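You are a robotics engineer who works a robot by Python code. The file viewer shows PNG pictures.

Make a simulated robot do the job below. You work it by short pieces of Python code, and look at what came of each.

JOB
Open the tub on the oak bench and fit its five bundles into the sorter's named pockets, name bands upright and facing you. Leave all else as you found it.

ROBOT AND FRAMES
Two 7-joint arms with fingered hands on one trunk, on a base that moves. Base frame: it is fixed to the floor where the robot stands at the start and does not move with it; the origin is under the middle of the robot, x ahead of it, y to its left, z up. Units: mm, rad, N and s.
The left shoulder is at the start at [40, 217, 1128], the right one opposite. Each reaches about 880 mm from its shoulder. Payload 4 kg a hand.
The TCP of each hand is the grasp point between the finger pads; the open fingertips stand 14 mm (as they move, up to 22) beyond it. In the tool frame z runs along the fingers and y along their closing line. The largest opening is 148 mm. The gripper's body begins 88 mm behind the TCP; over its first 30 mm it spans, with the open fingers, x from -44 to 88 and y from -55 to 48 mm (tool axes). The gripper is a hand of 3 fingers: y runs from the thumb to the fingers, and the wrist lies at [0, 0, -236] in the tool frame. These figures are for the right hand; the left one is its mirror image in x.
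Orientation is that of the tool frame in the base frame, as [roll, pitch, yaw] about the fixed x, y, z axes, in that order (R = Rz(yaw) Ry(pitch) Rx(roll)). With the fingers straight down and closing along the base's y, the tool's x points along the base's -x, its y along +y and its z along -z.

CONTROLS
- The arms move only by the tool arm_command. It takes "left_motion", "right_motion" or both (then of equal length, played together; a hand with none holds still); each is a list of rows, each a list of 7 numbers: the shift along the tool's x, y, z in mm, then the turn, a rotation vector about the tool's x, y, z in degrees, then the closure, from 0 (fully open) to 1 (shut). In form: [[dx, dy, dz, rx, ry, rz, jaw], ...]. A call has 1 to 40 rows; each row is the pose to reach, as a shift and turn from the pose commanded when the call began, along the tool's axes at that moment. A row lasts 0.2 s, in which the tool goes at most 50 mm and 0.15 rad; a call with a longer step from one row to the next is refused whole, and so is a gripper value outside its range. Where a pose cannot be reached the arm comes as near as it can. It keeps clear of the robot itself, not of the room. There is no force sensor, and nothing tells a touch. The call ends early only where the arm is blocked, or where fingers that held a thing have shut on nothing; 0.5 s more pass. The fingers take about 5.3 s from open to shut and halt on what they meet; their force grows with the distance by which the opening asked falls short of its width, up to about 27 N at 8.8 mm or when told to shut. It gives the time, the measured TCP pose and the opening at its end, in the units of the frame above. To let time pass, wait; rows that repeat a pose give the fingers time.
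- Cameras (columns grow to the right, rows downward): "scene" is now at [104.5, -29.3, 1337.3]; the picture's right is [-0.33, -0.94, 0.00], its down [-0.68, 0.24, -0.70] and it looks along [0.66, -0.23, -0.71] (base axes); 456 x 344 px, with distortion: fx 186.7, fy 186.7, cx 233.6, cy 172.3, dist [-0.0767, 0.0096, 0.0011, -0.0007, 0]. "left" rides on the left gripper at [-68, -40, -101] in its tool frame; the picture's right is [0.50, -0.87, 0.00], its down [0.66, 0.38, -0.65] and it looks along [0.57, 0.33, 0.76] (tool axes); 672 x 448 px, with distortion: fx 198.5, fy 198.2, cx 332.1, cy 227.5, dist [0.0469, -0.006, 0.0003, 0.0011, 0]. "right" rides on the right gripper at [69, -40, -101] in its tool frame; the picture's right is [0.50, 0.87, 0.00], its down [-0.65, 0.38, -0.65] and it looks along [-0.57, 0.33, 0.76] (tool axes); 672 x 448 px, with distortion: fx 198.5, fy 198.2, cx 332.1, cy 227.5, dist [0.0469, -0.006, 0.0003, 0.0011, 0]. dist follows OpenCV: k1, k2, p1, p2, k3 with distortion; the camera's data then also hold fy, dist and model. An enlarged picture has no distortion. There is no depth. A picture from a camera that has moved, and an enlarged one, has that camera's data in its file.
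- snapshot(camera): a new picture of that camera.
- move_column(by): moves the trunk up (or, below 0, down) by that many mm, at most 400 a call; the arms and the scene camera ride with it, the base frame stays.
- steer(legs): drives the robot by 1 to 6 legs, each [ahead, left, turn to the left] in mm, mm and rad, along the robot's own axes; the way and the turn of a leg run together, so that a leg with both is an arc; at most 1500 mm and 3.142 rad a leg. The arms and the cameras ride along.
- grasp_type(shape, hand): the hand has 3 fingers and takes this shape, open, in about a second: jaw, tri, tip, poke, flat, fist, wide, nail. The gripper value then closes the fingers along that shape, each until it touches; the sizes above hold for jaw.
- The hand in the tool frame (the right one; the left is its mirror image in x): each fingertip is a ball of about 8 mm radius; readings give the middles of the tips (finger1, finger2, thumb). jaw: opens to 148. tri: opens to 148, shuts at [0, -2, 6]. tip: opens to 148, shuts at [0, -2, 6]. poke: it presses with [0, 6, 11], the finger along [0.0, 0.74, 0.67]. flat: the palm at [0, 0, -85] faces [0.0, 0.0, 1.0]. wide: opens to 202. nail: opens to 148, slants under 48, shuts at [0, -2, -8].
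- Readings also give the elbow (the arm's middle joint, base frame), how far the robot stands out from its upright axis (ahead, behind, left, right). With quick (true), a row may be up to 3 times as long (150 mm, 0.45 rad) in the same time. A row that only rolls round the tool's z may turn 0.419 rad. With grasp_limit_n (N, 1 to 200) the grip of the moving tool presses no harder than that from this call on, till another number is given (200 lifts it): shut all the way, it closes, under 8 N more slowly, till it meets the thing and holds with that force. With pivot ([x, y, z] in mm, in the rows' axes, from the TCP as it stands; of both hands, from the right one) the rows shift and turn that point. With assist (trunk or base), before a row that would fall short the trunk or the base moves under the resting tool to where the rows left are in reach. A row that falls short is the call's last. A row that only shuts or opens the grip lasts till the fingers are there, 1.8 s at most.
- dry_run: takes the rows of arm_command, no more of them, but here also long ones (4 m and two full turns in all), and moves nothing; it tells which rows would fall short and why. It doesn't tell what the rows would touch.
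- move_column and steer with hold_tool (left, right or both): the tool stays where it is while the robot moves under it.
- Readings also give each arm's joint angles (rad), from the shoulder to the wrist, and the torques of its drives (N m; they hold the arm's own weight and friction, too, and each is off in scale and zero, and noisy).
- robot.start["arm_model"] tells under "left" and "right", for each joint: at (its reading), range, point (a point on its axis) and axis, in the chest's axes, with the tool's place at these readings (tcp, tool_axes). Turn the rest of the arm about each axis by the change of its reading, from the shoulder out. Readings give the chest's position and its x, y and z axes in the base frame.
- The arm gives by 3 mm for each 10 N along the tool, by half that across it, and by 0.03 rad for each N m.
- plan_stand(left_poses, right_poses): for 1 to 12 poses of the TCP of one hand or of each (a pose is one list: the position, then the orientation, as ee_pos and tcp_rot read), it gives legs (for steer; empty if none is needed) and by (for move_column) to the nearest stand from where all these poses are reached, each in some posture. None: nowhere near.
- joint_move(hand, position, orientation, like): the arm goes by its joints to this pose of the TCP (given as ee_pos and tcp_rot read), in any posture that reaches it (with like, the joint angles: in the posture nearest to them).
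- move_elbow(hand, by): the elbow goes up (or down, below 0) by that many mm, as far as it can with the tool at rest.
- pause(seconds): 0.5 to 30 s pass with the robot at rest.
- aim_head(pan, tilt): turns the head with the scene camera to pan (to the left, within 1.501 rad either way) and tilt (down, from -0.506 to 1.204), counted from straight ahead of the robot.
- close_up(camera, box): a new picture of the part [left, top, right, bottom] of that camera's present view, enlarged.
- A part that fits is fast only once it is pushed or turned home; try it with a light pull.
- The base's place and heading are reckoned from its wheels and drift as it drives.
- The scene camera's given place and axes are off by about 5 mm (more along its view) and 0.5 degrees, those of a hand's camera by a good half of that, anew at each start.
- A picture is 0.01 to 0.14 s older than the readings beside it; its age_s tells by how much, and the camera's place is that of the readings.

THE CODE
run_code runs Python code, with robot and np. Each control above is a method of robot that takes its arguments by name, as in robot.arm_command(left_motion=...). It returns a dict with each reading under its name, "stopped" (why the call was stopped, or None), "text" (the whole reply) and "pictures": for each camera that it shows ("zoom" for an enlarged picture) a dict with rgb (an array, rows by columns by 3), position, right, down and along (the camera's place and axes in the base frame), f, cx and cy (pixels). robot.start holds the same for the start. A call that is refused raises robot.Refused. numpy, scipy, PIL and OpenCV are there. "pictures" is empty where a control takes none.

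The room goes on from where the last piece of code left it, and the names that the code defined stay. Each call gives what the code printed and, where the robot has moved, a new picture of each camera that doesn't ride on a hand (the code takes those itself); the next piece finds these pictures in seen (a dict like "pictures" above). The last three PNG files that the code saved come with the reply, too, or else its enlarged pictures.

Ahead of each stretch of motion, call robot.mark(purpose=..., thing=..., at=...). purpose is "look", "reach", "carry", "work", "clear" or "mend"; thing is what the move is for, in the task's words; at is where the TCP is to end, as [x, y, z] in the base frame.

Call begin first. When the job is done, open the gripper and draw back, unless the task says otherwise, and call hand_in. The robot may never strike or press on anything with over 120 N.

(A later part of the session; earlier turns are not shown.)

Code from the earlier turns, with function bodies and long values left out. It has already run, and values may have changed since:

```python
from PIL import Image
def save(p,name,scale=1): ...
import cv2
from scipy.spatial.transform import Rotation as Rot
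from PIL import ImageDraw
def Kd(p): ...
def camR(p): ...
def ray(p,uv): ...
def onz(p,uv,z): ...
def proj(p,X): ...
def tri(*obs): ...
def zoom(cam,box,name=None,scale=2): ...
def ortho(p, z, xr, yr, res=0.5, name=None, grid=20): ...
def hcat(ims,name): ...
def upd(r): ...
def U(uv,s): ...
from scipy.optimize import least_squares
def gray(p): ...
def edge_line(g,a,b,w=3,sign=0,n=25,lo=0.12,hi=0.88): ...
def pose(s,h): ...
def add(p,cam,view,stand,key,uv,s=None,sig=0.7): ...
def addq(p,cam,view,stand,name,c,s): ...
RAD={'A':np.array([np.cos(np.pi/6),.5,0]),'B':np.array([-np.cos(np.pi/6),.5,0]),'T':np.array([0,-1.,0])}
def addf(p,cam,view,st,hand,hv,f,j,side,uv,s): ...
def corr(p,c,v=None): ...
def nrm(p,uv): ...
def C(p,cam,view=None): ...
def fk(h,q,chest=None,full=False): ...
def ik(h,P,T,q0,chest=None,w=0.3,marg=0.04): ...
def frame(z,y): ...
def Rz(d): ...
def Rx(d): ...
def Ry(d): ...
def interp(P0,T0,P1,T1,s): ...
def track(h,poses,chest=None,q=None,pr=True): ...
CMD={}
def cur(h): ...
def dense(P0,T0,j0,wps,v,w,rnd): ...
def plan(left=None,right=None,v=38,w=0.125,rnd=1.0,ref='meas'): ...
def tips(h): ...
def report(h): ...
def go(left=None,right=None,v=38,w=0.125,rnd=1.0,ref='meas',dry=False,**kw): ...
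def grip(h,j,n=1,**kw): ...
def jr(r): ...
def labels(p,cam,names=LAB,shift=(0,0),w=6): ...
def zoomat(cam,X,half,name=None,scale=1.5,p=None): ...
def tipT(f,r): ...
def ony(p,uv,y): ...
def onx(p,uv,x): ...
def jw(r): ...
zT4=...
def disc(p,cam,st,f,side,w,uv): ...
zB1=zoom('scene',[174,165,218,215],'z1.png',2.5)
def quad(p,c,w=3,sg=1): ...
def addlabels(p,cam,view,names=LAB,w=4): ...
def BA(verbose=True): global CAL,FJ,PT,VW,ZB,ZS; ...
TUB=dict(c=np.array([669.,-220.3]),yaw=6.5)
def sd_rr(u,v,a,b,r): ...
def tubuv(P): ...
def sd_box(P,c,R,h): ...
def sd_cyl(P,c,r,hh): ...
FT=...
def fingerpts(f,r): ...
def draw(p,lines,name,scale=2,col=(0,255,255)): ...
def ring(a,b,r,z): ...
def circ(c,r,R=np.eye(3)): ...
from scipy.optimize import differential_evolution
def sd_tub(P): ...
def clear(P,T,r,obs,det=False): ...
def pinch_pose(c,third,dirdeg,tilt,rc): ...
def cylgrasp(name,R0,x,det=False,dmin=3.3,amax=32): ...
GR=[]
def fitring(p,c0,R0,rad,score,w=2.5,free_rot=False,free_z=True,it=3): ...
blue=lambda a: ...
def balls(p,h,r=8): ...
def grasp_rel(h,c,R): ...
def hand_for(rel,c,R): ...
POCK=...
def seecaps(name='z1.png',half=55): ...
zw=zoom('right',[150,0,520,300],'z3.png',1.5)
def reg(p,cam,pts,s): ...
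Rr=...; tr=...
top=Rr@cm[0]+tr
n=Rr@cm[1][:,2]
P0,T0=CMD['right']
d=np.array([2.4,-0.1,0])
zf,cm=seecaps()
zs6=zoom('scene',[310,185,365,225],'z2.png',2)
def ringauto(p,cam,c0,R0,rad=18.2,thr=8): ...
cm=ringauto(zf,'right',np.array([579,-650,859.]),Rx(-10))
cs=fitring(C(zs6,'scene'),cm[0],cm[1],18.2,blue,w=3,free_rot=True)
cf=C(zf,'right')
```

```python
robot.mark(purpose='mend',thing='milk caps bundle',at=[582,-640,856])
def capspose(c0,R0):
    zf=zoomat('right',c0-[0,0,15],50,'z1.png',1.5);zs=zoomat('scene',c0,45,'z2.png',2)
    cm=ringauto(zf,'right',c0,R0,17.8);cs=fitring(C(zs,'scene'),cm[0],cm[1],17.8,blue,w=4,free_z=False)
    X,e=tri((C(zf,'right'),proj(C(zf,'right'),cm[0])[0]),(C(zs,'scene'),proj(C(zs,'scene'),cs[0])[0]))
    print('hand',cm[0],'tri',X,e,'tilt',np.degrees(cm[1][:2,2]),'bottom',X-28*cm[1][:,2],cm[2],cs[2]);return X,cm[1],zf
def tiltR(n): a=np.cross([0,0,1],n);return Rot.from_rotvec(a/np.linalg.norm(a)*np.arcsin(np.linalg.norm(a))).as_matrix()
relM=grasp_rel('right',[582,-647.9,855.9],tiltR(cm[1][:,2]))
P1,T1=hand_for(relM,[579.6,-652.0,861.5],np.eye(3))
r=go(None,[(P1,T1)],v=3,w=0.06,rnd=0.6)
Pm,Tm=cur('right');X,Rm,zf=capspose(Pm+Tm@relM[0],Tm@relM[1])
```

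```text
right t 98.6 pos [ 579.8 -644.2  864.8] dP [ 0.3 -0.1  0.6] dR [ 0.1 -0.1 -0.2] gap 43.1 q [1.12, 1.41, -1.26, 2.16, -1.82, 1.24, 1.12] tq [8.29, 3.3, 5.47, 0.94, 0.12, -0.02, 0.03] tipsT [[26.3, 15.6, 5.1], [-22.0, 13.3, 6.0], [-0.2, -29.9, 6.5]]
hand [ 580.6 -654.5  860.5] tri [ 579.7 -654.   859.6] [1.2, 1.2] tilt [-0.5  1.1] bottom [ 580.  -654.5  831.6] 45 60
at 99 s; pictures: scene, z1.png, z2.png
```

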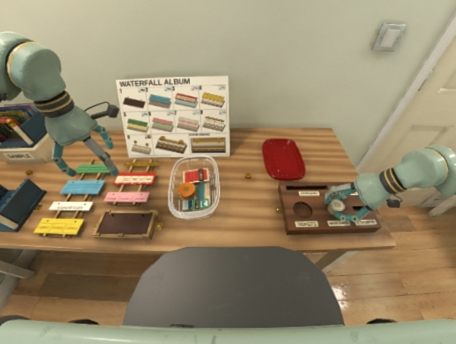

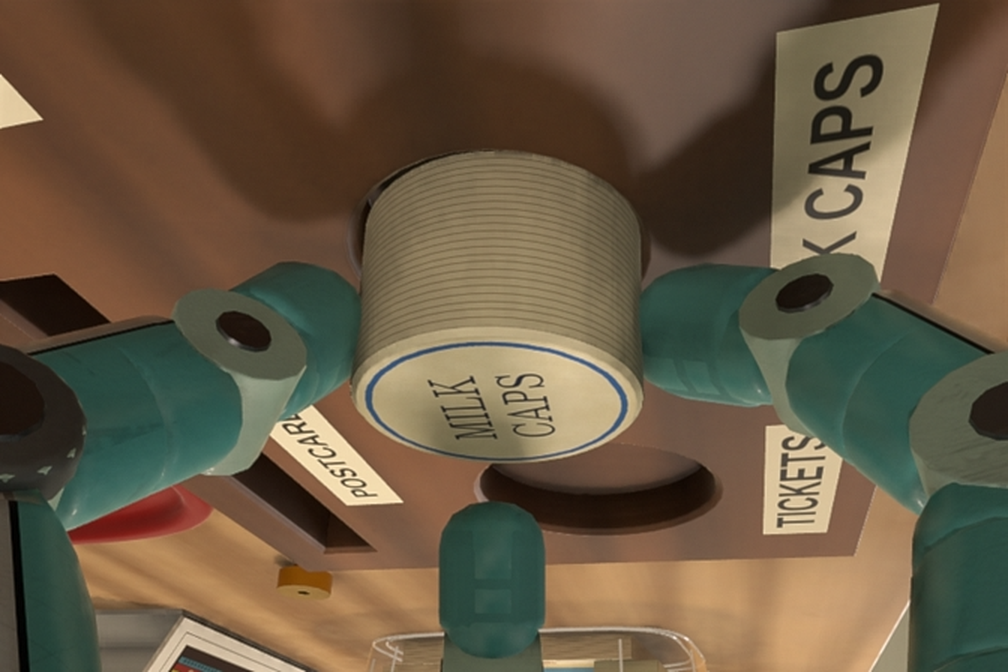

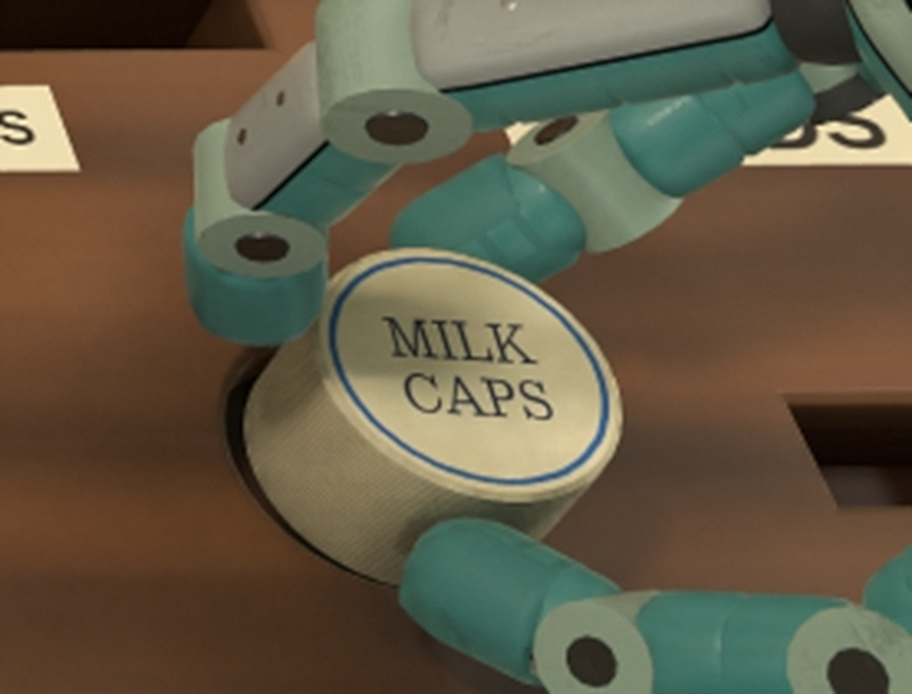

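```python
robot.mark(purpose='carry',thing='milk caps bundle',at=[579,-642,856])
P0,T0=CMD['right'];Rq=Rz(4);P1=X+Rq@(P0-X)+[0.2,2.3,0];T1=Rq@T0
r=go(None,[(P1+[0,0,0.5],T1),(P1+[0,0,-8],T1)],v=2.5,w=0.04,ref='cmd',rnd=0.5)
Pm,Tm=cur('right');X,Rm,zf=capspose(Pm+Tm@relM[0],np.eye(3));print(tips('right'))
```

```text
right t 100.7 pos [ 579.1 -643.3  857.6] dP [ 0.1 -1.5  1.4] dR [ 0.1  0.1 -0.2] gap 44.3 q [1.12, 1.39, -1.27, 2.13, -1.79, 1.26, 1.02] tq [7.41, 2.85, 5.11, 1.31, 0.12, -0.03, -0.07] tipsT [[25.0, 16.3, 4.1], [-23.6, 12.4, 4.3], [-0.2, -29.9, 6.5]]
hand [ 579.1 -652.1  855.2] tri [ 578.9 -651.2  854.5] [0.5, 0.5] tilt [0.9 2.1] bottom [ 578.4 -652.2  826.5] 45 60
[[ 551.6 -647.7  846.2]
 [ 584.9 -618.4  866.4]
 [ 603.1 -658.6  846.3]]
at 101 s; pictures: scene, z1.png, z2.png
```

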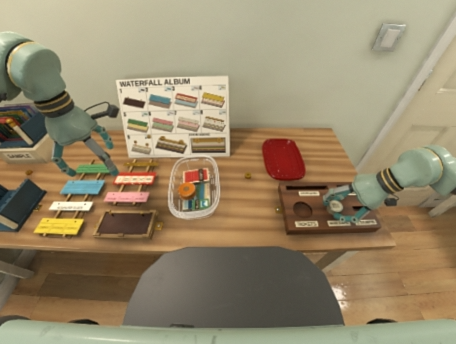

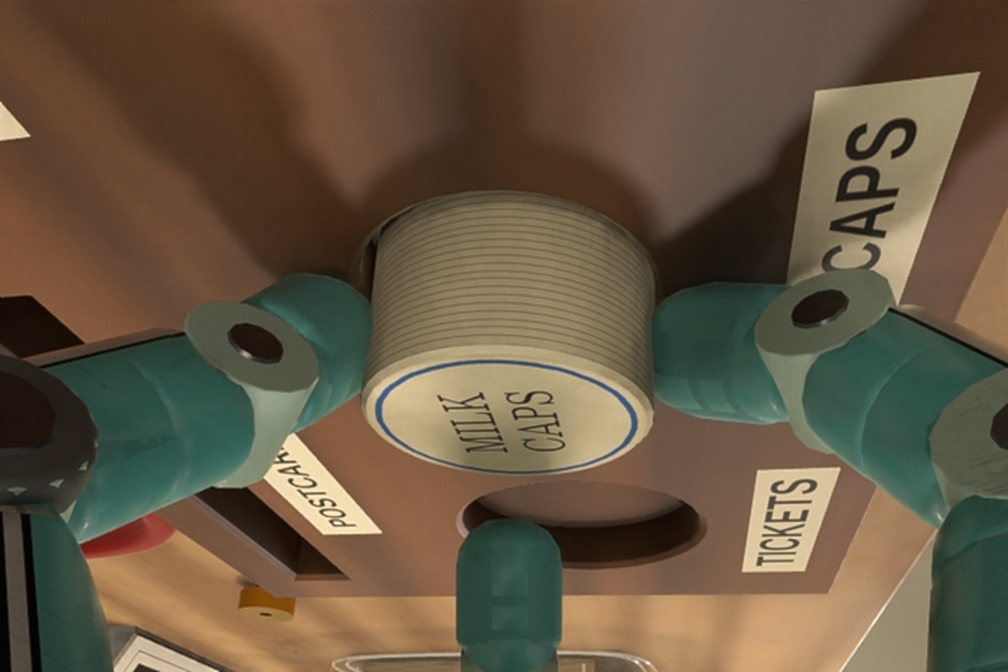

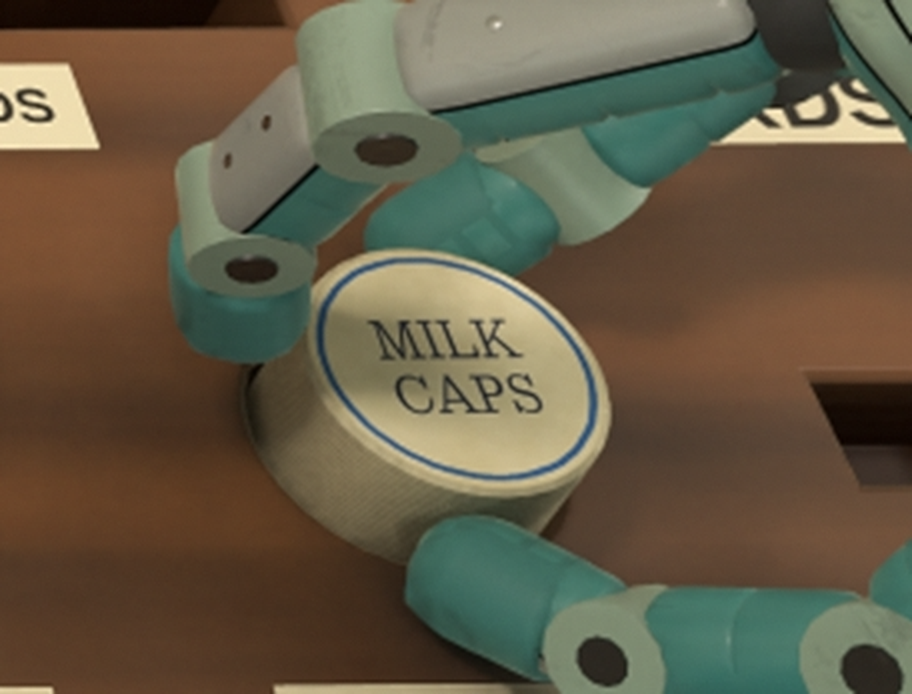

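```python
robot.mark(purpose='clear',thing='milk caps bundle',at=[579,-645,890])
P0,T0=CMD['right']
r=go(None,[(P0+[0,0,2],T0,jr(39)),(P0+[0,0,4],T0),(P0+[0,-2,34],T0,None,12)],v=2,ref='cmd',rnd=0.5)
X,Rm,zf=capspose(np.array([579,-652,852.]),np.eye(3))
zB8=zoom('scene',[165,152,225,222],'z3.png',2.5)
```

```text
right t 103.3 pos [ 579.  -643.9  892. ] dP [-0.  -0.1  1.8] dR [ 0.2 -0.  -0.2] gap 62.2 q [1.18, 1.4, -1.23, 2.15, -1.77, 1.35, 1.01] tq [8.73, 3.12, 6.35, 0.6, 0.31, -0.05, -0.08] tipsT [[35.3, 19.6, 5.9], [-32.1, 20.4, 6.4], [0.0, -39.1, 6.4]]
hand [ 579.9 -653.3  851.5] tri [ 579.2 -652.9  850.7] [0.9, 0.9] tilt [ 0.1 -0.2] bottom [ 579.2 -652.8  822.7] 60 60
at 103 s; pictures: scene, z1.png, z2.png, z3.png
```

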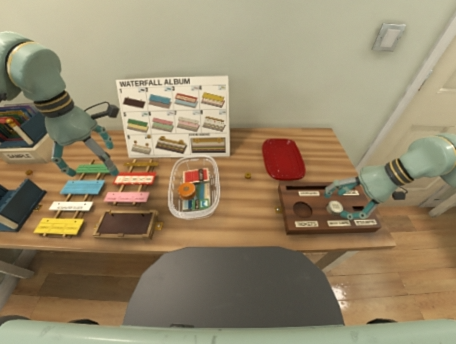

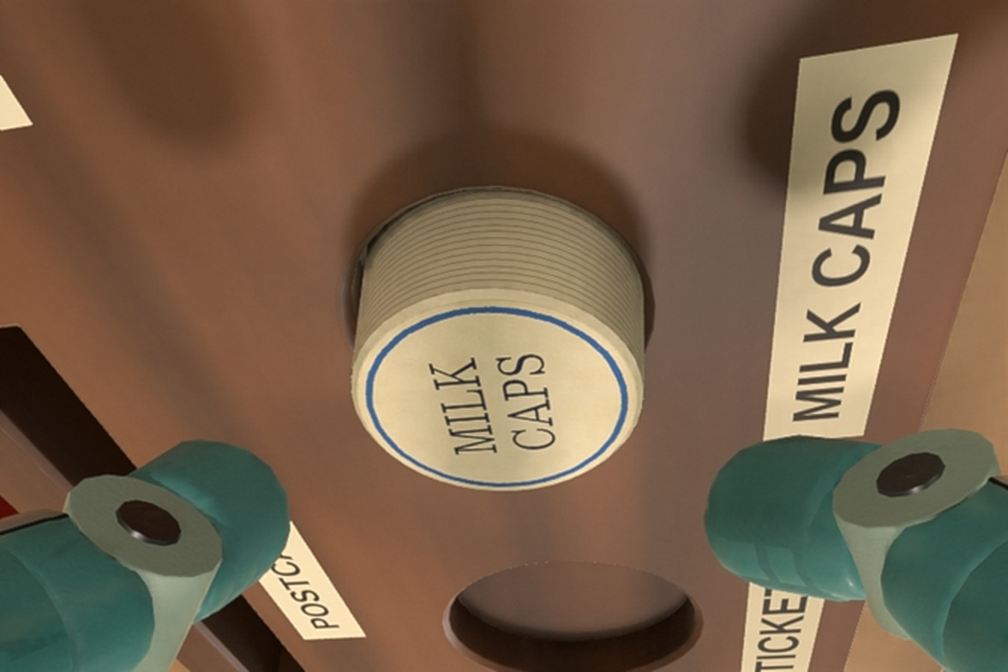

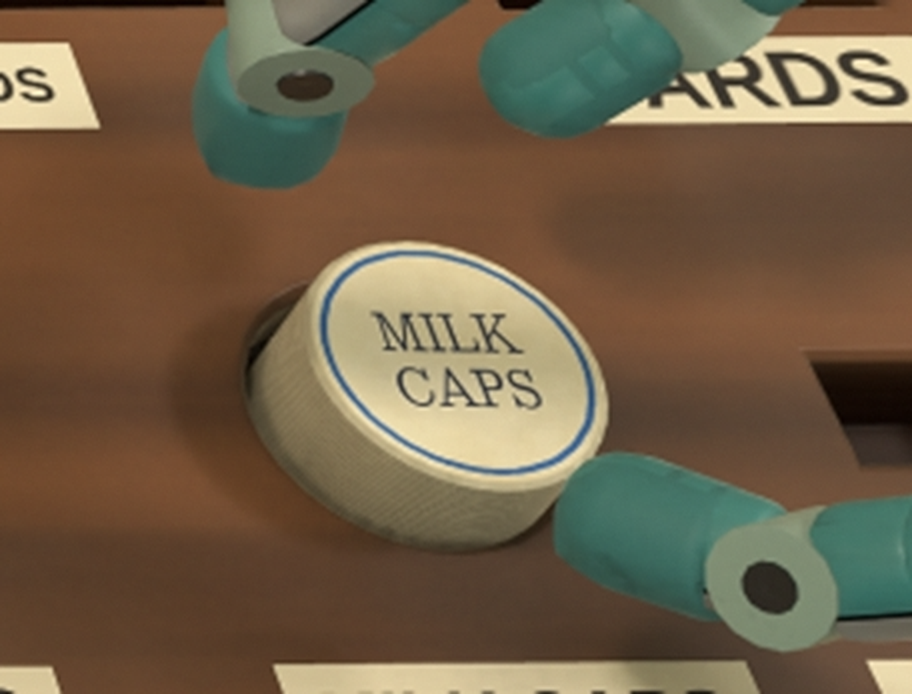

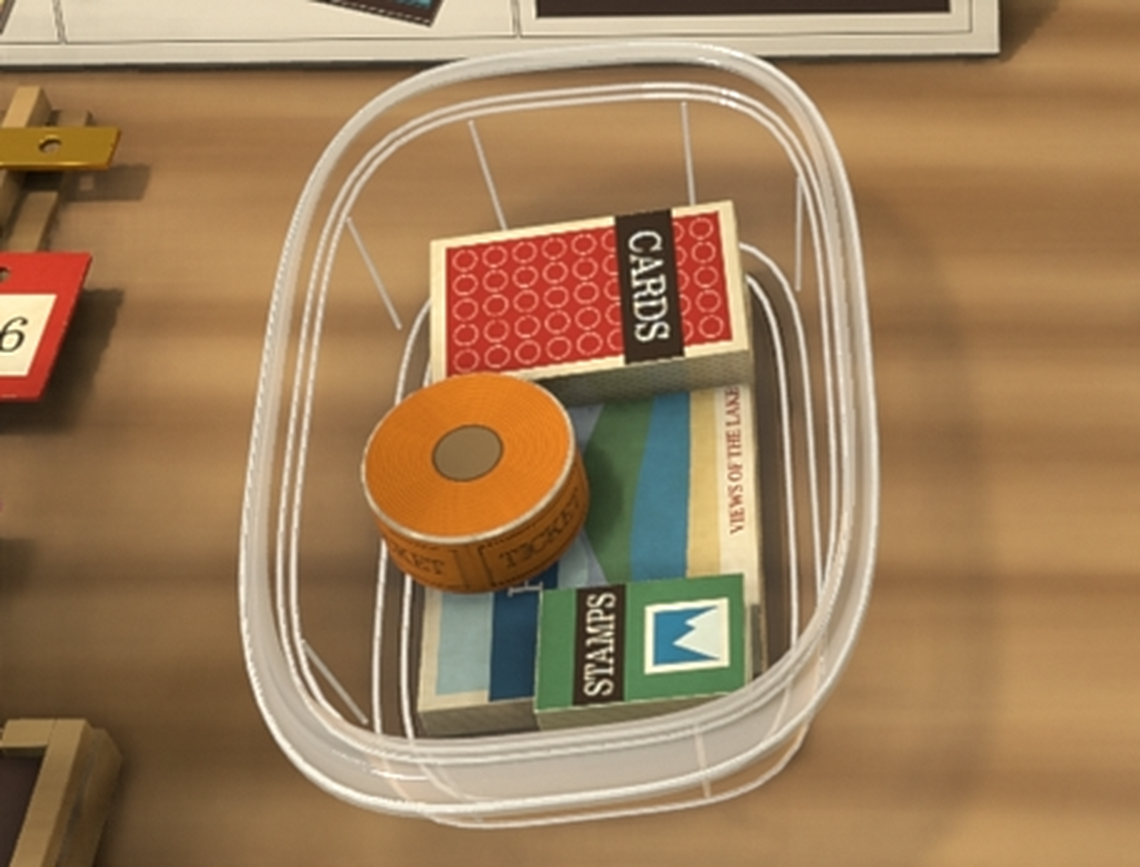

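```python
cs=C(zB8,'scene');c1=C(zB1,'scene');c4=C(zT4,'scene')
print('rib',onz(cs,U((348,219),2.5),852),onz(c4,U((376,243),2.5),852),onz(cs,U((303,641),2.5),852),onz(c4,U((340,629),2.5),852))
def rect(c,pts,z,s):
    X=np.array([onz(c,U(p,s),z) for p in pts]);return X
ca=rect(cs,[(431,242),(733,201),(749,348)],830,2.5);print(ca,np.linalg.norm(np.diff(ca,axis=0),axis=1),np.degrees(np.arctan2(*(ca[0]-ca[1])[1::-1]))-90)
st=rect(cs,[(539,591),(743,574),(746,692),(536,711)],828,2.5);print(st,st.mean(0),np.linalg.norm(np.diff(st,axis=0),axis=1),np.degrees(np.arctan2(*(st[0]-st[1])[1::-1]))-90)
pc=rect(cs,[(418,711),(426,590)],814,2.5);print(pc)
ro=onz(cs,U((467,453),2.5),839.5);print(ro,onz(c1,U((419,409),2.5),839.5))
def fingerpts(f,r):
    d=[np.interp(r,FT[:,0],FT[:,i]) for i in range(1,5)];J=np.array([(r+1,7),(d[0],d[1]),(d[2],d[3]),(36,-88)]);pts=[];rad=[]
    for (a,b),n,r0,r1 in zip(zip(J[:-1],J[1:]),(5,7,8),(8.3,8.5,9.5),(8.5,9.5,10.5)):
        for t in np.arange(n)/n: q=a+(b-a)*t;pts.append(RAD[f]*q[0]+[0,0,q[1]]);rad.append(r0+(r1-r0)*t)
    return np.array(pts),np.array(rad)
```

```text
rib [ 731.8 -146.4  852. ] [ 731.6 -148.3  852. ] [ 592.9 -162.4  852. ] [ 592.4 -165.4  852. ]
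[[ 742.3 -163.6  830. ]
 [ 757.5 -251.2  830. ]
 [ 701.1 -260.5  830. ]] [89.  57.2] 9.874747528561812
[[ 622.1 -211.8  828. ]
 [ 626.8 -264.6  828. ]
 [ 591.6 -268.2  828. ]
 [ 586.8 -216.   828. ]] [ 606.8 -240.1  828. ] [53.  35.4 52.4] 5.036290736689921
[[ 595.2 -182.   814. ]
 [ 631.8 -177.7  814. ]]
[ 658.3 -189.5  839.5] [ 658.3 -191.9  839.5]
at 103 s; pictures: none, as the robot has not moved
```

```python
TUB.update(c=np.array([669.2,-217.9]),yaw=6.1)
def box(c,yaw,h): R=Rz(yaw);c=np.array(c,float);h=np.array(h,float);return lambda P:sd_box(P,c,R,h)
PT['p_roll']=np.array([658.5,-190,839.5])
OB={'tub':sd_tub,'roll':lambda P:sd_cyl(P,np.array([658.5,-190,827]),27.5,12.5),
'cards':box([721.7,-212.3,822.2],9.7,[28.6,44.5,7.8]),'stamps':box([606.8,-240.4,821.2],5.6,[17.7,26.4,7]),'post':box(np.array([595.2,-182.3,808])+Rz(6.3)@[70,-45,0],6.3,[70,45,6.3])}
for y0 in(-30,10,50):
    s=differential_evolution(lambda x:cylgrasp('roll',27.5,x,dmin=4,amax=22),[(-16,16),(-16,16),(y0,y0+40),(37,55),(-5,5),(-5,5),(3,8)],seed=0,maxiter=60,popsize=8,polish=False,tol=0)
    GR.append(('roll',s.x));print(s.x,round(-s.fun,2),*cylgrasp('roll',27.5,s.x,True,dmin=4,amax=22)[2:])
```

```text
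[-13.1  -5.8   8.7  51.    4.7   0.8   5.8] 2.07 {'Atub': 3.0, 'Bself': 2.1, 'Bdep': 2.5, 'Btub': 2.1, 'Bcards': 2.1, 'Tang': 2.3, 'Tdep2': 2.4} {'A': (np.float64(23.7), 16, np.float64(4.8)), 'B': (np.float64(48.7), 7, np.float64(3.8)), 'T': (np.float64(29.5), 23, np.float64(8.2))}
[-12.3  -9.2  11.9  52.7   4.8   0.9   5.9] 1.96 {'Aang': 4.0, 'Bself': 2.2, 'Bdep': 2.0, 'Btub': 2.2, 'Bcards': 2.0, 'Tang': 2.2, 'Tdep2': 2.5} {'A': (np.float64(24.2), 20, np.float64(4.9)), 'B': (np.float64(50.5), 4, np.float64(3.7)), 'T': (np.float64(26.7), 24, np.float64(8.2))}
[ -9.1 -16.   89.9  38.4   4.7  -2.2   4.2] -2.33 {'Astamps': -2.2, 'Bself': -2.3, 'Bang': 0.1, 'Bdep': -2.3, 'Btub': -2.3, 'Tself': -2.1, 'Tang': 0.1, 'Tdep': -0.8, 'Tcards': -2.0} {'A': (np.float64(17.7), 5, np.float64(5.8)), 'B': (np.float64(38.4), 28, np.float64(2.2)), 'T': (np.float64(38.4), 28, np.float64(2.7))}
at 103 s; pictures: none, as the robot has not moved
```

```python
f=lambda x:cylgrasp('roll',27.5,[x[0],x[1],x[2],x[3],0,0,3.8],dmin=3,amax=22)+0.02*np.hypot(x[0],x[1])
s=differential_evolution(f,[(-13,10),(-10,10),(-10,30),(37,55)],seed=0,maxiter=40,popsize=10,polish=False,tol=0);xg=[*s.x,0,0,3.8]
PG,TG,cl_,inf=cylgrasp('roll',27.5,xg,True,dmin=3,amax=22);print(s.x,cl_,inf,PG)
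robot.mark(purpose='reach',thing='tickets bundle',at=[float(x) for x in PG])
P0,T0=cur('right')
wr=[(P0+[5,40,25],interp(P0,T0,PG,TG,0.15)[1]),(PG+[0,-10,75],TG,jr(xg[3])),(PG+[0,0,50],TG),(PG+[0,0,18],TG,None,14)]
r=go(None,wr,grasp_limit_n=15)
zf=zoomat('right',[655,-195,840],70,'z1.png',1.7);zs6=zoom('scene',[160,150,225,215],'z2.png',2)
```

```text
[-12.1  -4.6   7.8  49.2] {'Atub': 1.7, 'Bself': 1.5, 'Btub': 1.4, 'Bcards': 1.4, 'Tang': 3.6} {'A': (np.float64(24.9), 14, np.float64(3.8)), 'B': (np.float64(47.7), 6, np.float64(3.8)), 'T': (np.float64(30.2), 21, np.float64(3.8))} [ 646.4 -194.6  841.7]
right t 107.8 pos [ 645.6 -195.3  858.2] dP [-0.8 -0.7 -1.5] dR [-0.  -0.2  0.3] gap 81.2 q [1.46, -0.16, -1.53, 1.32, -2.34, 1.96, 2.27] tq [17.27, -2.81, 6.14, 1.32, 0.11, 0.13, -0.01] tipsT [[42.2, 23.7, 6.3], [-43.1, 23.9, 4.9], [-0.1, -48.7, 6.4]]
at 108 s; pictures: scene, z1.png, z2.png
```

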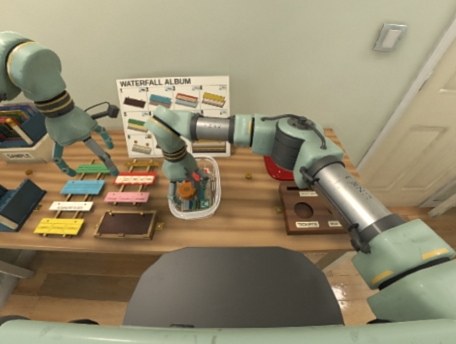

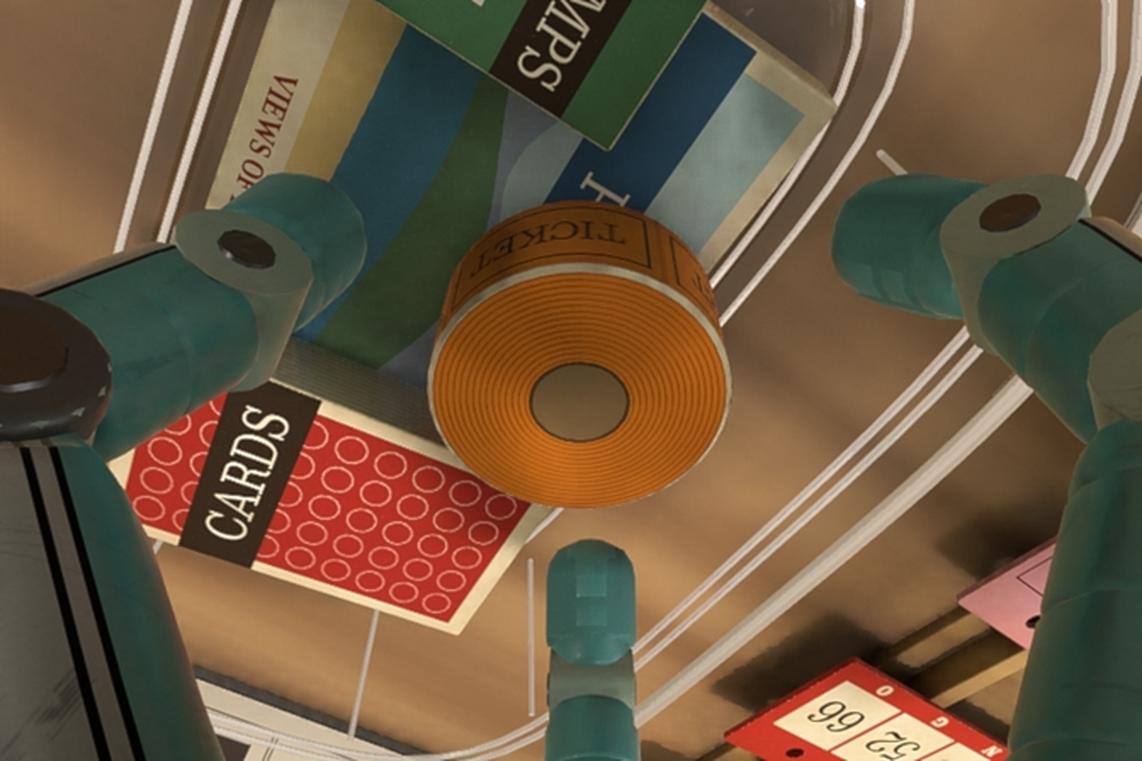

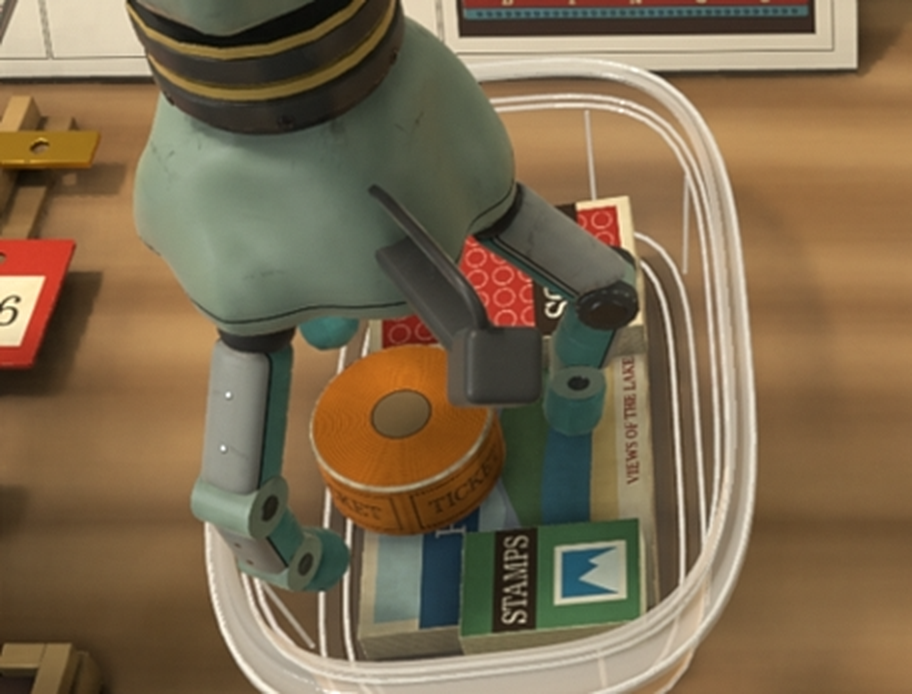

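```python
dark=lambda a:-a.mean(2)
cf=C(zf,'right');cs=C(zs6,'scene')
a=fitring(cf,[658.5,-190,839.5],np.eye(3),9,dark,free_z=False);b=fitring(cs,[658.5,-190,839.5],np.eye(3),9,dark,free_z=False);print(a[0],a[2:],b[0],b[2:])
print('cards corner',onz(cf,U((458,635),1.7),830),'stamps',onz(cf,U((611,150),1.7),828))
def unwrap(p,c,R0,h,name,R=np.eye(3)):
    A,Z=np.meshgrid(np.radians(np.arange(90,360,0.25)),np.arange(0,-h,-0.12));P=c+np.stack([R0*np.cos(A),R0*np.sin(A),Z],-1).reshape(-1,3)@R.T
    uv=proj(p,P).reshape(A.shape+(2,)).astype(np.float32);im=Image.fromarray(cv2.remap(p['rgb'],uv[...,0],uv[...,1],cv2.INTER_CUBIC));d=ImageDraw.Draw(im)
    for t in range(90,360,15): d.text(((t-90)*4,0),'|%d'%t,fill=(255,255,0))
    if name: im.save(name)
    return im
i1=unwrap(cf,a[0],27.5,25,None);i2=unwrap(C(zB8,'scene'),ro,27.5,25,None);Image.fromarray(np.vstack([np.array(i1),np.array(i2)])).save('z3.png')
PG=np.array([a[0][0]-12.1,a[0][1]-4.6,841.7])
if np.linalg.norm(a[0][:2]-[658.5,-190])<2.5:
    r=go(None,[(PG,TG)],v=6,rnd=0.7)
    if abs(cur('right')[0][2]-PG[2])<2:
        r=go(None,[(PG+[3,0,-0.7],TG,jr(38))],v=2,rnd=0.3,ref='cmd');r=grip('right',1.0)
    zf=zoomat('right',[650,-195,840],60,'z1.png',1.5);zs6=zoom('scene',[160,150,225,215],'z2.png',2)
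```

```text
[ 658.7 -191.   839.5] (60, np.float64(0.020002455038750356), np.float64(0.07521354246924472)) [ 658.3 -189.6  839.5] (60, np.float64(-0.24083200668059448), np.float64(0.1443988264067356))
cards corner [ 743.2 -164.9  830. ] stamps [ 621.6 -213.6  828. ]
right t 109.3 pos [ 647.6 -195.2  842.9] dP [1.  0.4 1.2] dR [ 0.   0.5 -0.1] gap 81.2 q [1.43, -0.17, -1.54, 1.3, -2.34, 1.94, 2.27] tq [16.06, -3.56, 5.9, 1.2, 0.12, -0.06, -0.06] tipsT [[42.2, 23.7, 6.3], [-43.1, 23.9, 4.9], [-0.1, -48.7, 6.4]]
right t 111.6 pos [ 649.3 -195.8  841.1] dP [-0.3 -0.2  0.1] dR [-0.1  0.4 -0.2] gap 59.2 q [1.43, -0.17, -1.54, 1.29, -2.34, 1.93, 2.26] tq [16.73, -2.96, 5.91, 1.32, 0.03, 0.05, 0.02] tipsT [[33.1, 18.9, 6.5], [-34.0, 18.9, 6.1], [-0.8, -37.8, 5.7]]
right t 112.5 pos [ 649.4 -195.9  841. ] dP [-0.2 -0.3  0. ] dR [-0.1  0.4 -0.2] gap 48.9 q [1.43, -0.17, -1.54, 1.29, -2.34, 1.93, 2.26] tq [16.62, -3.4, 6.12, 1.44, 0.04, 0.07, -0.03] tipsT [[28.8, 17.0, 6.0], [-27.4, 16.2, 5.6], [-0.4, -32.0, 6.0]]
at 113 s; pictures: scene, z3.png, z1.png, z2.png
```

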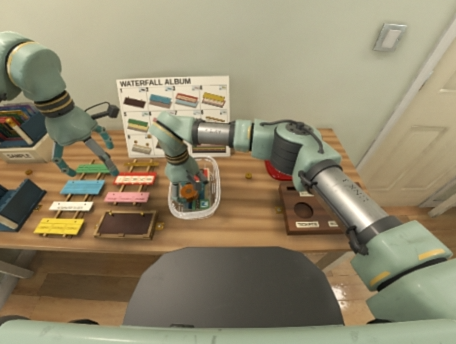

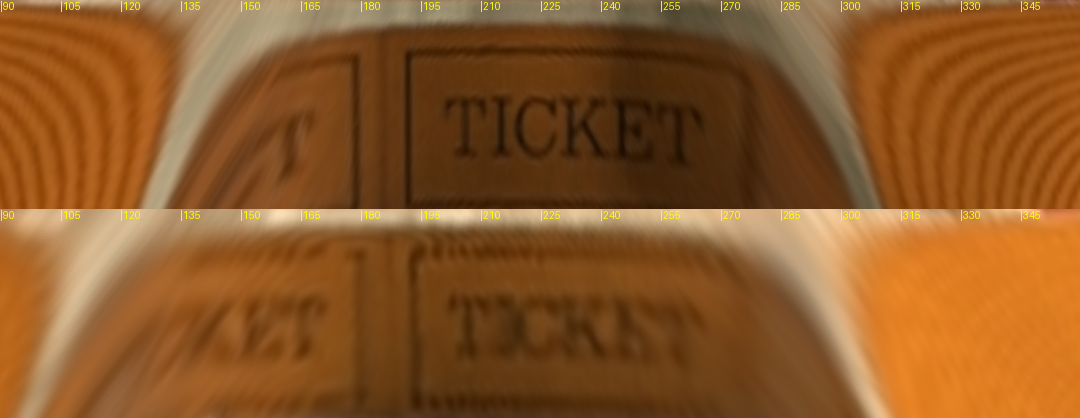

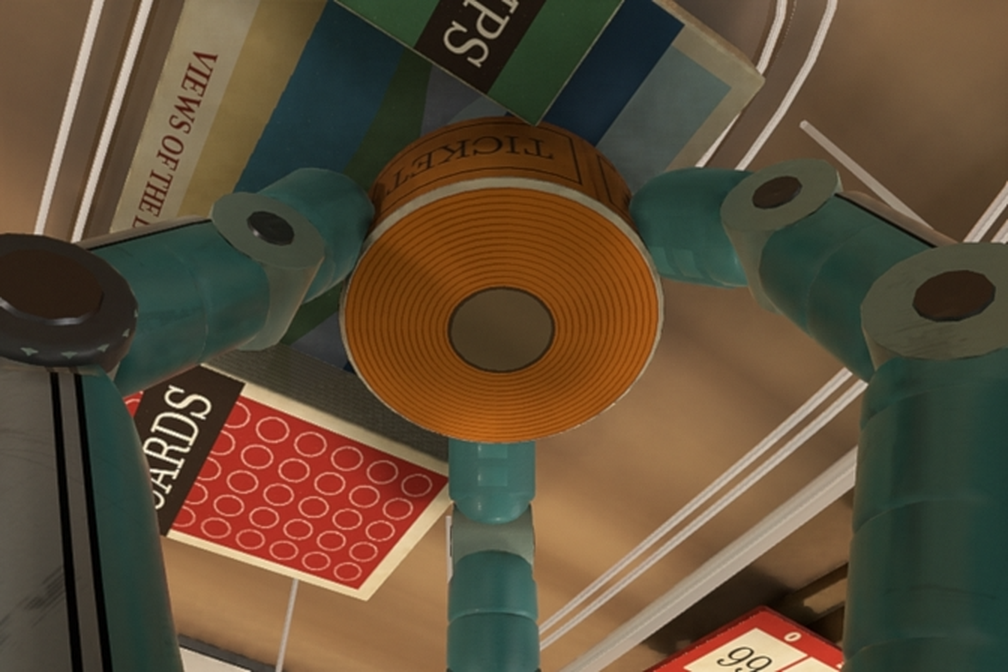

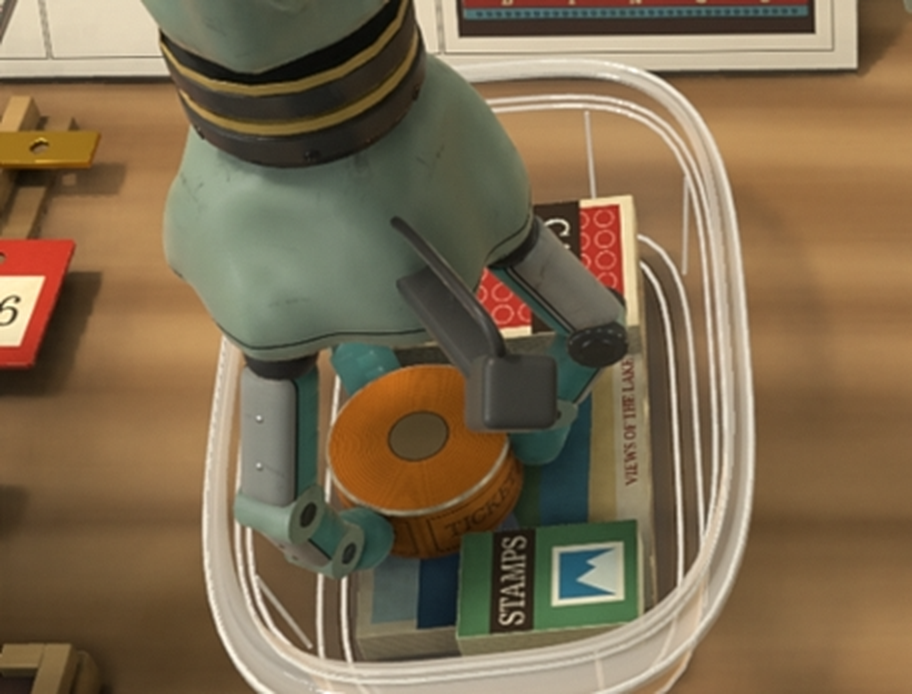

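```python
cf=C(zf,'right');a=fitring(cf,[649.4,-196,839.5],np.eye(3),9,dark,free_z=False,w=3);print(a[0],a[2:])
unwrap(cf,a[0]-[0,0,1],27,25,'z3.png')
relR=grasp_rel('right',a[0],Rz(55))
P1,T1=hand_for(relR,[*POCK['roll'],867],np.eye(3));P0,T0=cur('right')
wr=[(P0+[0,-3,25],T0,None,12),(P0+[0,-8,80],T0,None,22),(P1+[3,15,45],T1),(P1,T1,None,12)]
q=track('right',[(w[0],w[1]) for w in wr]);r=go(None,wr+[(P1-[0,0,20],T1)],v=34,dry=True)
```

```text
[ 649.9 -196.7  839.5] (60, np.float64(0.11333561270408161), np.float64(0.06231489940632224))
right [ 649.4 -198.9  866. ] err 0.0 max 0.0 [1.47, -0.15, -1.52, 1.29, -2.31, 1.96, 2.24] elbow [ 585.  -469.9 1095.9]
right [ 649.4 -203.9  921. ] err 0.0 max 0.0 [1.58, -0.14, -1.48, 1.31, -2.26, 2.04, 2.21] elbow [ 587.6 -474.7 1133.8]
right [ 582.8 -539.2  913.5] err 0.0 max 0.0 [1.38, 0.81, -1.25, 2.2, -2.36, 2.24, 2.96] elbow [ 498.3 -799.5 1088.8]
right [ 579.8 -554.2  868.5] err 0.0 max 0.0 [1.28, 0.86, -1.28, 2.21, -2.42, 2.15, 2.96] elbow [ 480.  -812.7 1062.8]
22 rows: every row is in reach
right fingertips at the last pose, as now bent (base frame): [[573.0, -521.0, 842.0], [610.0, -563.0, 842.0], [556.0, -575.0, 842.0]]
at 113 s; pictures: scene, z3.png
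```

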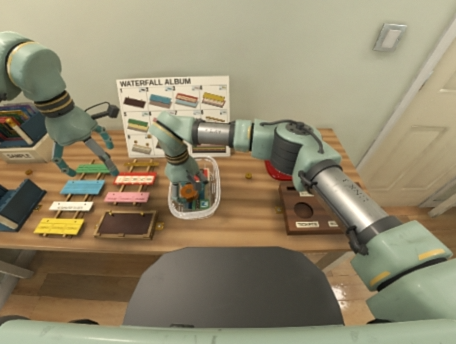

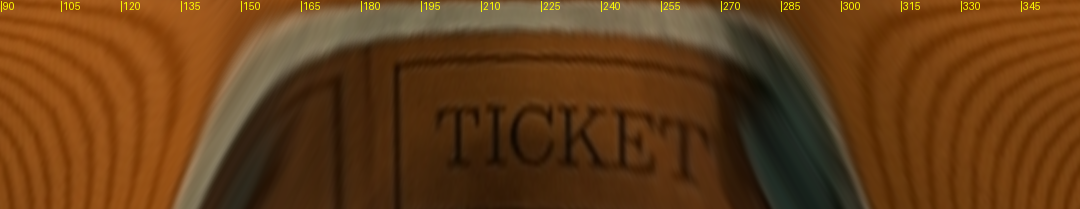

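```python
relR=grasp_rel('right',a[0],Rz(-42))
P1,T1=hand_for(relR,[*POCK['roll'],866],np.eye(3));P0,T0=cur('right')
robot.mark(purpose='carry',thing='tickets bundle',at=[float(x) for x in P1-[0,0,18]])
wr=[(P0+[0,-3,25],T0,None,12),(P0+[0,-8,80],T0,None,22),(P1+[3,15,45],T1),(P1,T1,None,12)]
r=go(None,wr,v=34)
def rollpose(c0):
    zf=zoomat('right',c0-[0,0,20],75,'z1.png',1.7);zs=zoomat('scene',c0,55,'z2.png',2);cf,cs=C(zf,'right'),C(zs,'scene')
    a=fitring(cf,c0,np.eye(3),9,dark,w=3,free_z=False);b=fitring(cs,c0,np.eye(3),8.85,dark,w=3,free_z=False)
    X,e=tri((cf,proj(cf,a[0])[0]),(cs,proj(cs,b[0])[0]))
    g=fitring(cf,a[0],np.eye(3),27,lambda a:a[...,2],w=2.5,free_rot=True)
    print('hand',a[0],'scene',b[0],b[2],'tri',X,e,'tilt',np.degrees(g[1][:2,2]),g[0],g[2:]);return X,zf
Pm,Tm=cur('right');X,zf=rollpose(Pm+Tm@relR[0]);print(tips('right').mean(0))
```

```text
right t 117.5 pos [ 578.6 -556.1  867.5] dP [ 0.1 -1.3 -0. ] dR [-0.3 -0.1 -0.3] gap 49.1 q [1.53, 0.87, -1.61, 2.23, -2.23, 1.87, 1.48] tq [13.04, -2.25, 5.78, 0.8, -0.05, 0.03, 0.03] tipsT [[28.8, 17.0, 6.0], [-26.4, 15.4, 6.6], [0.2, -33.4, 6.6]]
hand [ 579.1 -555.3  866. ] scene [ 578.4 -558.3  866. ] 60 tri [ 578.1 -557.2  867.9] [0.8, 0.8] tilt [-0.1 -0.8] [ 578.6 -559.1  870.7] (28, np.float64(-0.0005775010145504364), np.float64(0.08925479709130438))
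[ 578.3 -557.1  861.1]
at 118 s; pictures: scene, z1.png, z2.png
```

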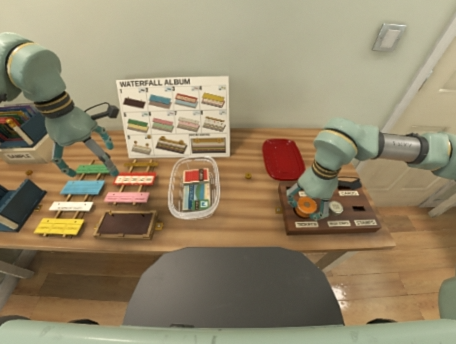

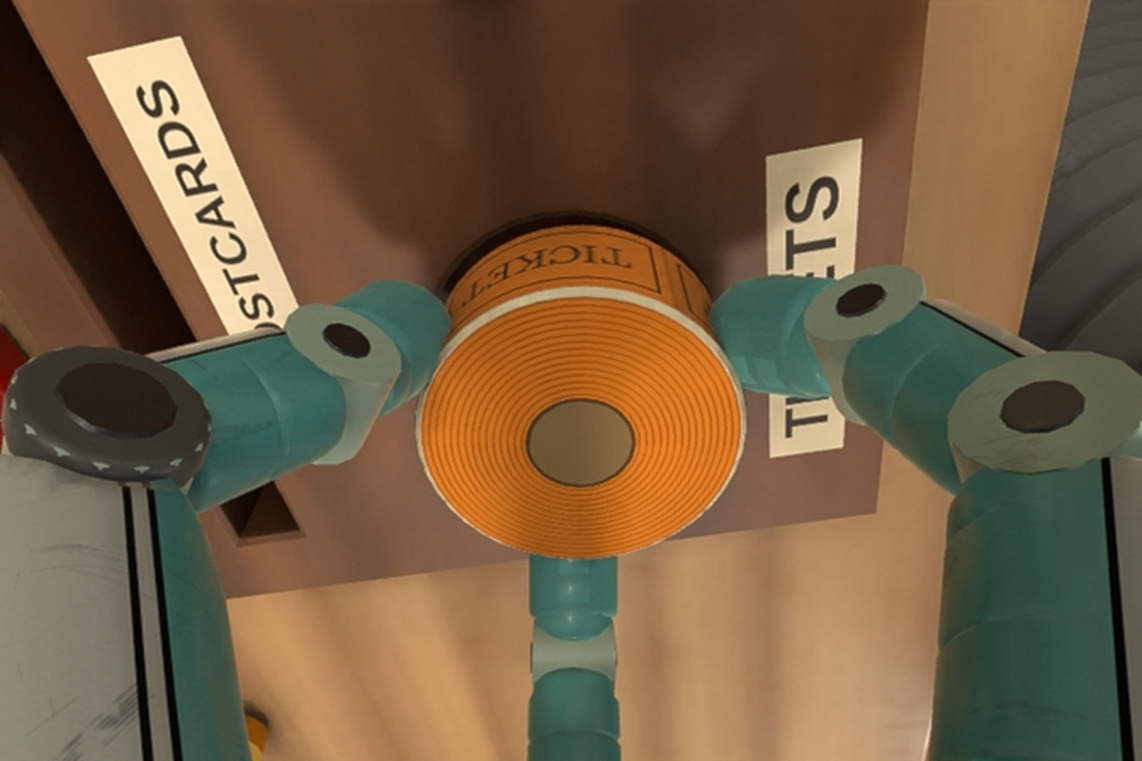

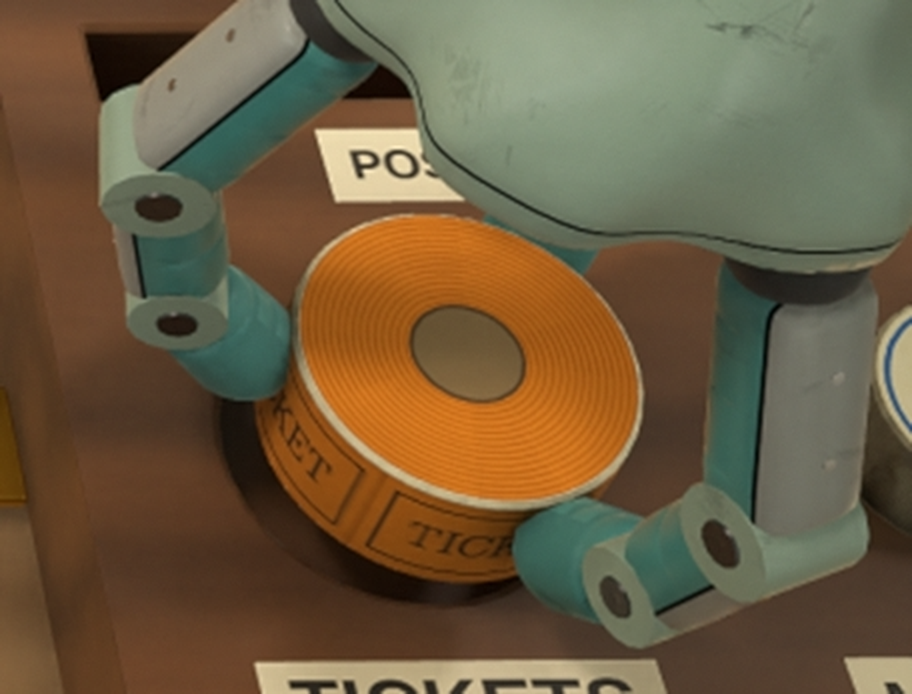

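```python
P0,T0=CMD['right'];d=np.array([1.2,1.7,0])
r=go(None,[(P0+d+[0,0,-3],T0),(P0+d+[0,0,-16.5],T0)],v=3,ref='cmd',rnd=0.6)
Pm,Tm=cur('right');X,zf=rollpose(Pm+Tm@relR[0]+[0,0,2]);print(tips('right').mean(0))
```

```text
right t 119.1 pos [ 578.9 -551.6  850.8] dP [-0.8  1.5 -0.2] dR [0.1 0.  0.2] gap 49.2 q [1.49, 0.86, -1.62, 2.22, -2.26, 1.84, 1.48] tq [12.52, -1.84, 5.36, 1.06, 0.02, -0.05, -0.04] tipsT [[28.8, 17.0, 6.0], [-27.8, 15.1, 5.9], [0.2, -33.4, 6.6]]
hand [ 580.1 -554.6  851.3] scene [ 579.  -554.4  851.3] 60 tri [ 579.7 -554.5  850.8] [0.4, 0.4] tilt [ 0.1 -1.2] [ 579.8 -556.3  853.2] (27, np.float64(-0.0017614537205645846), np.float64(0.0729148828865509))
[ 578.9 -552.2  844.6]
at 119 s; pictures: scene, z1.png, z2.png
```

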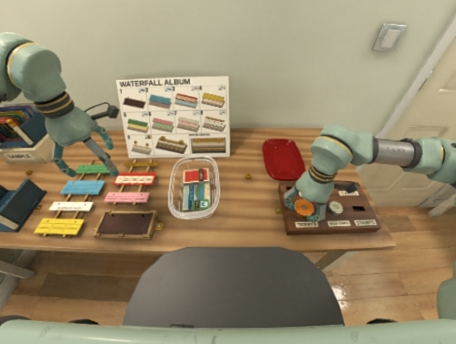

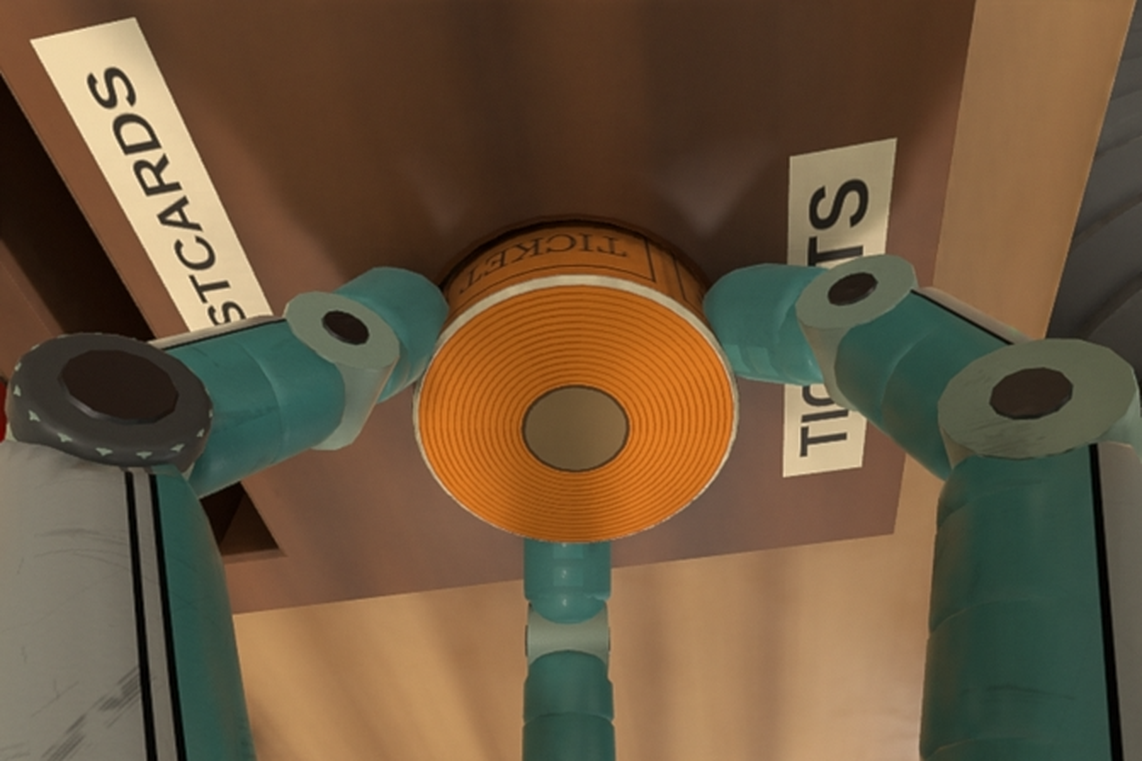

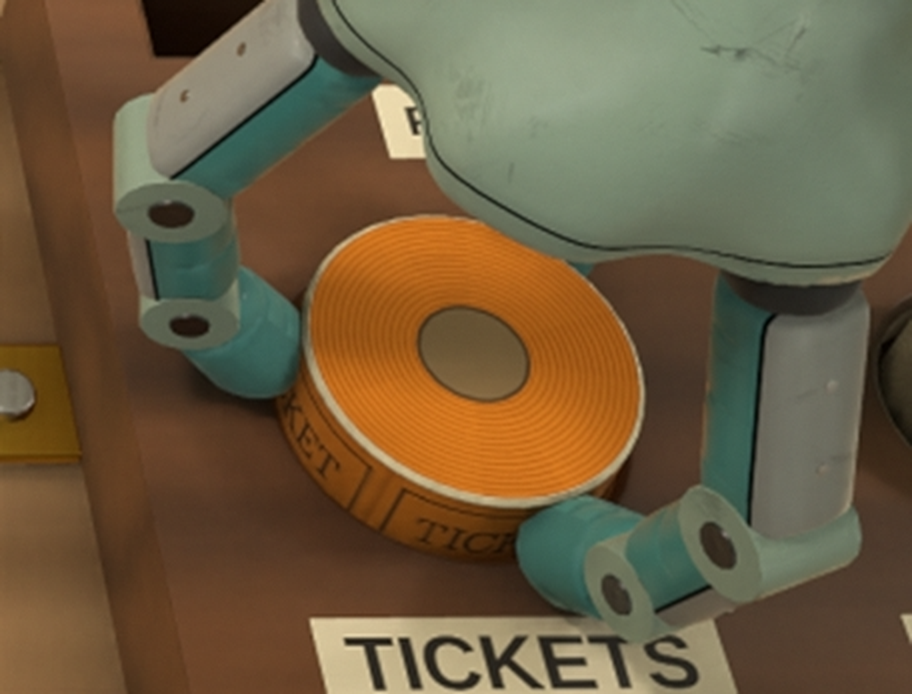

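```python
zs=zoomat('scene',X,40);unwrap(C(zs,'scene'),X-[0,0,1],27,25,'z1.png')
zB9=zoom('scene',[165,152,225,222],'z2.png',2.5)
```

```text
at 119 s; pictures: z1.png, z2.png
```

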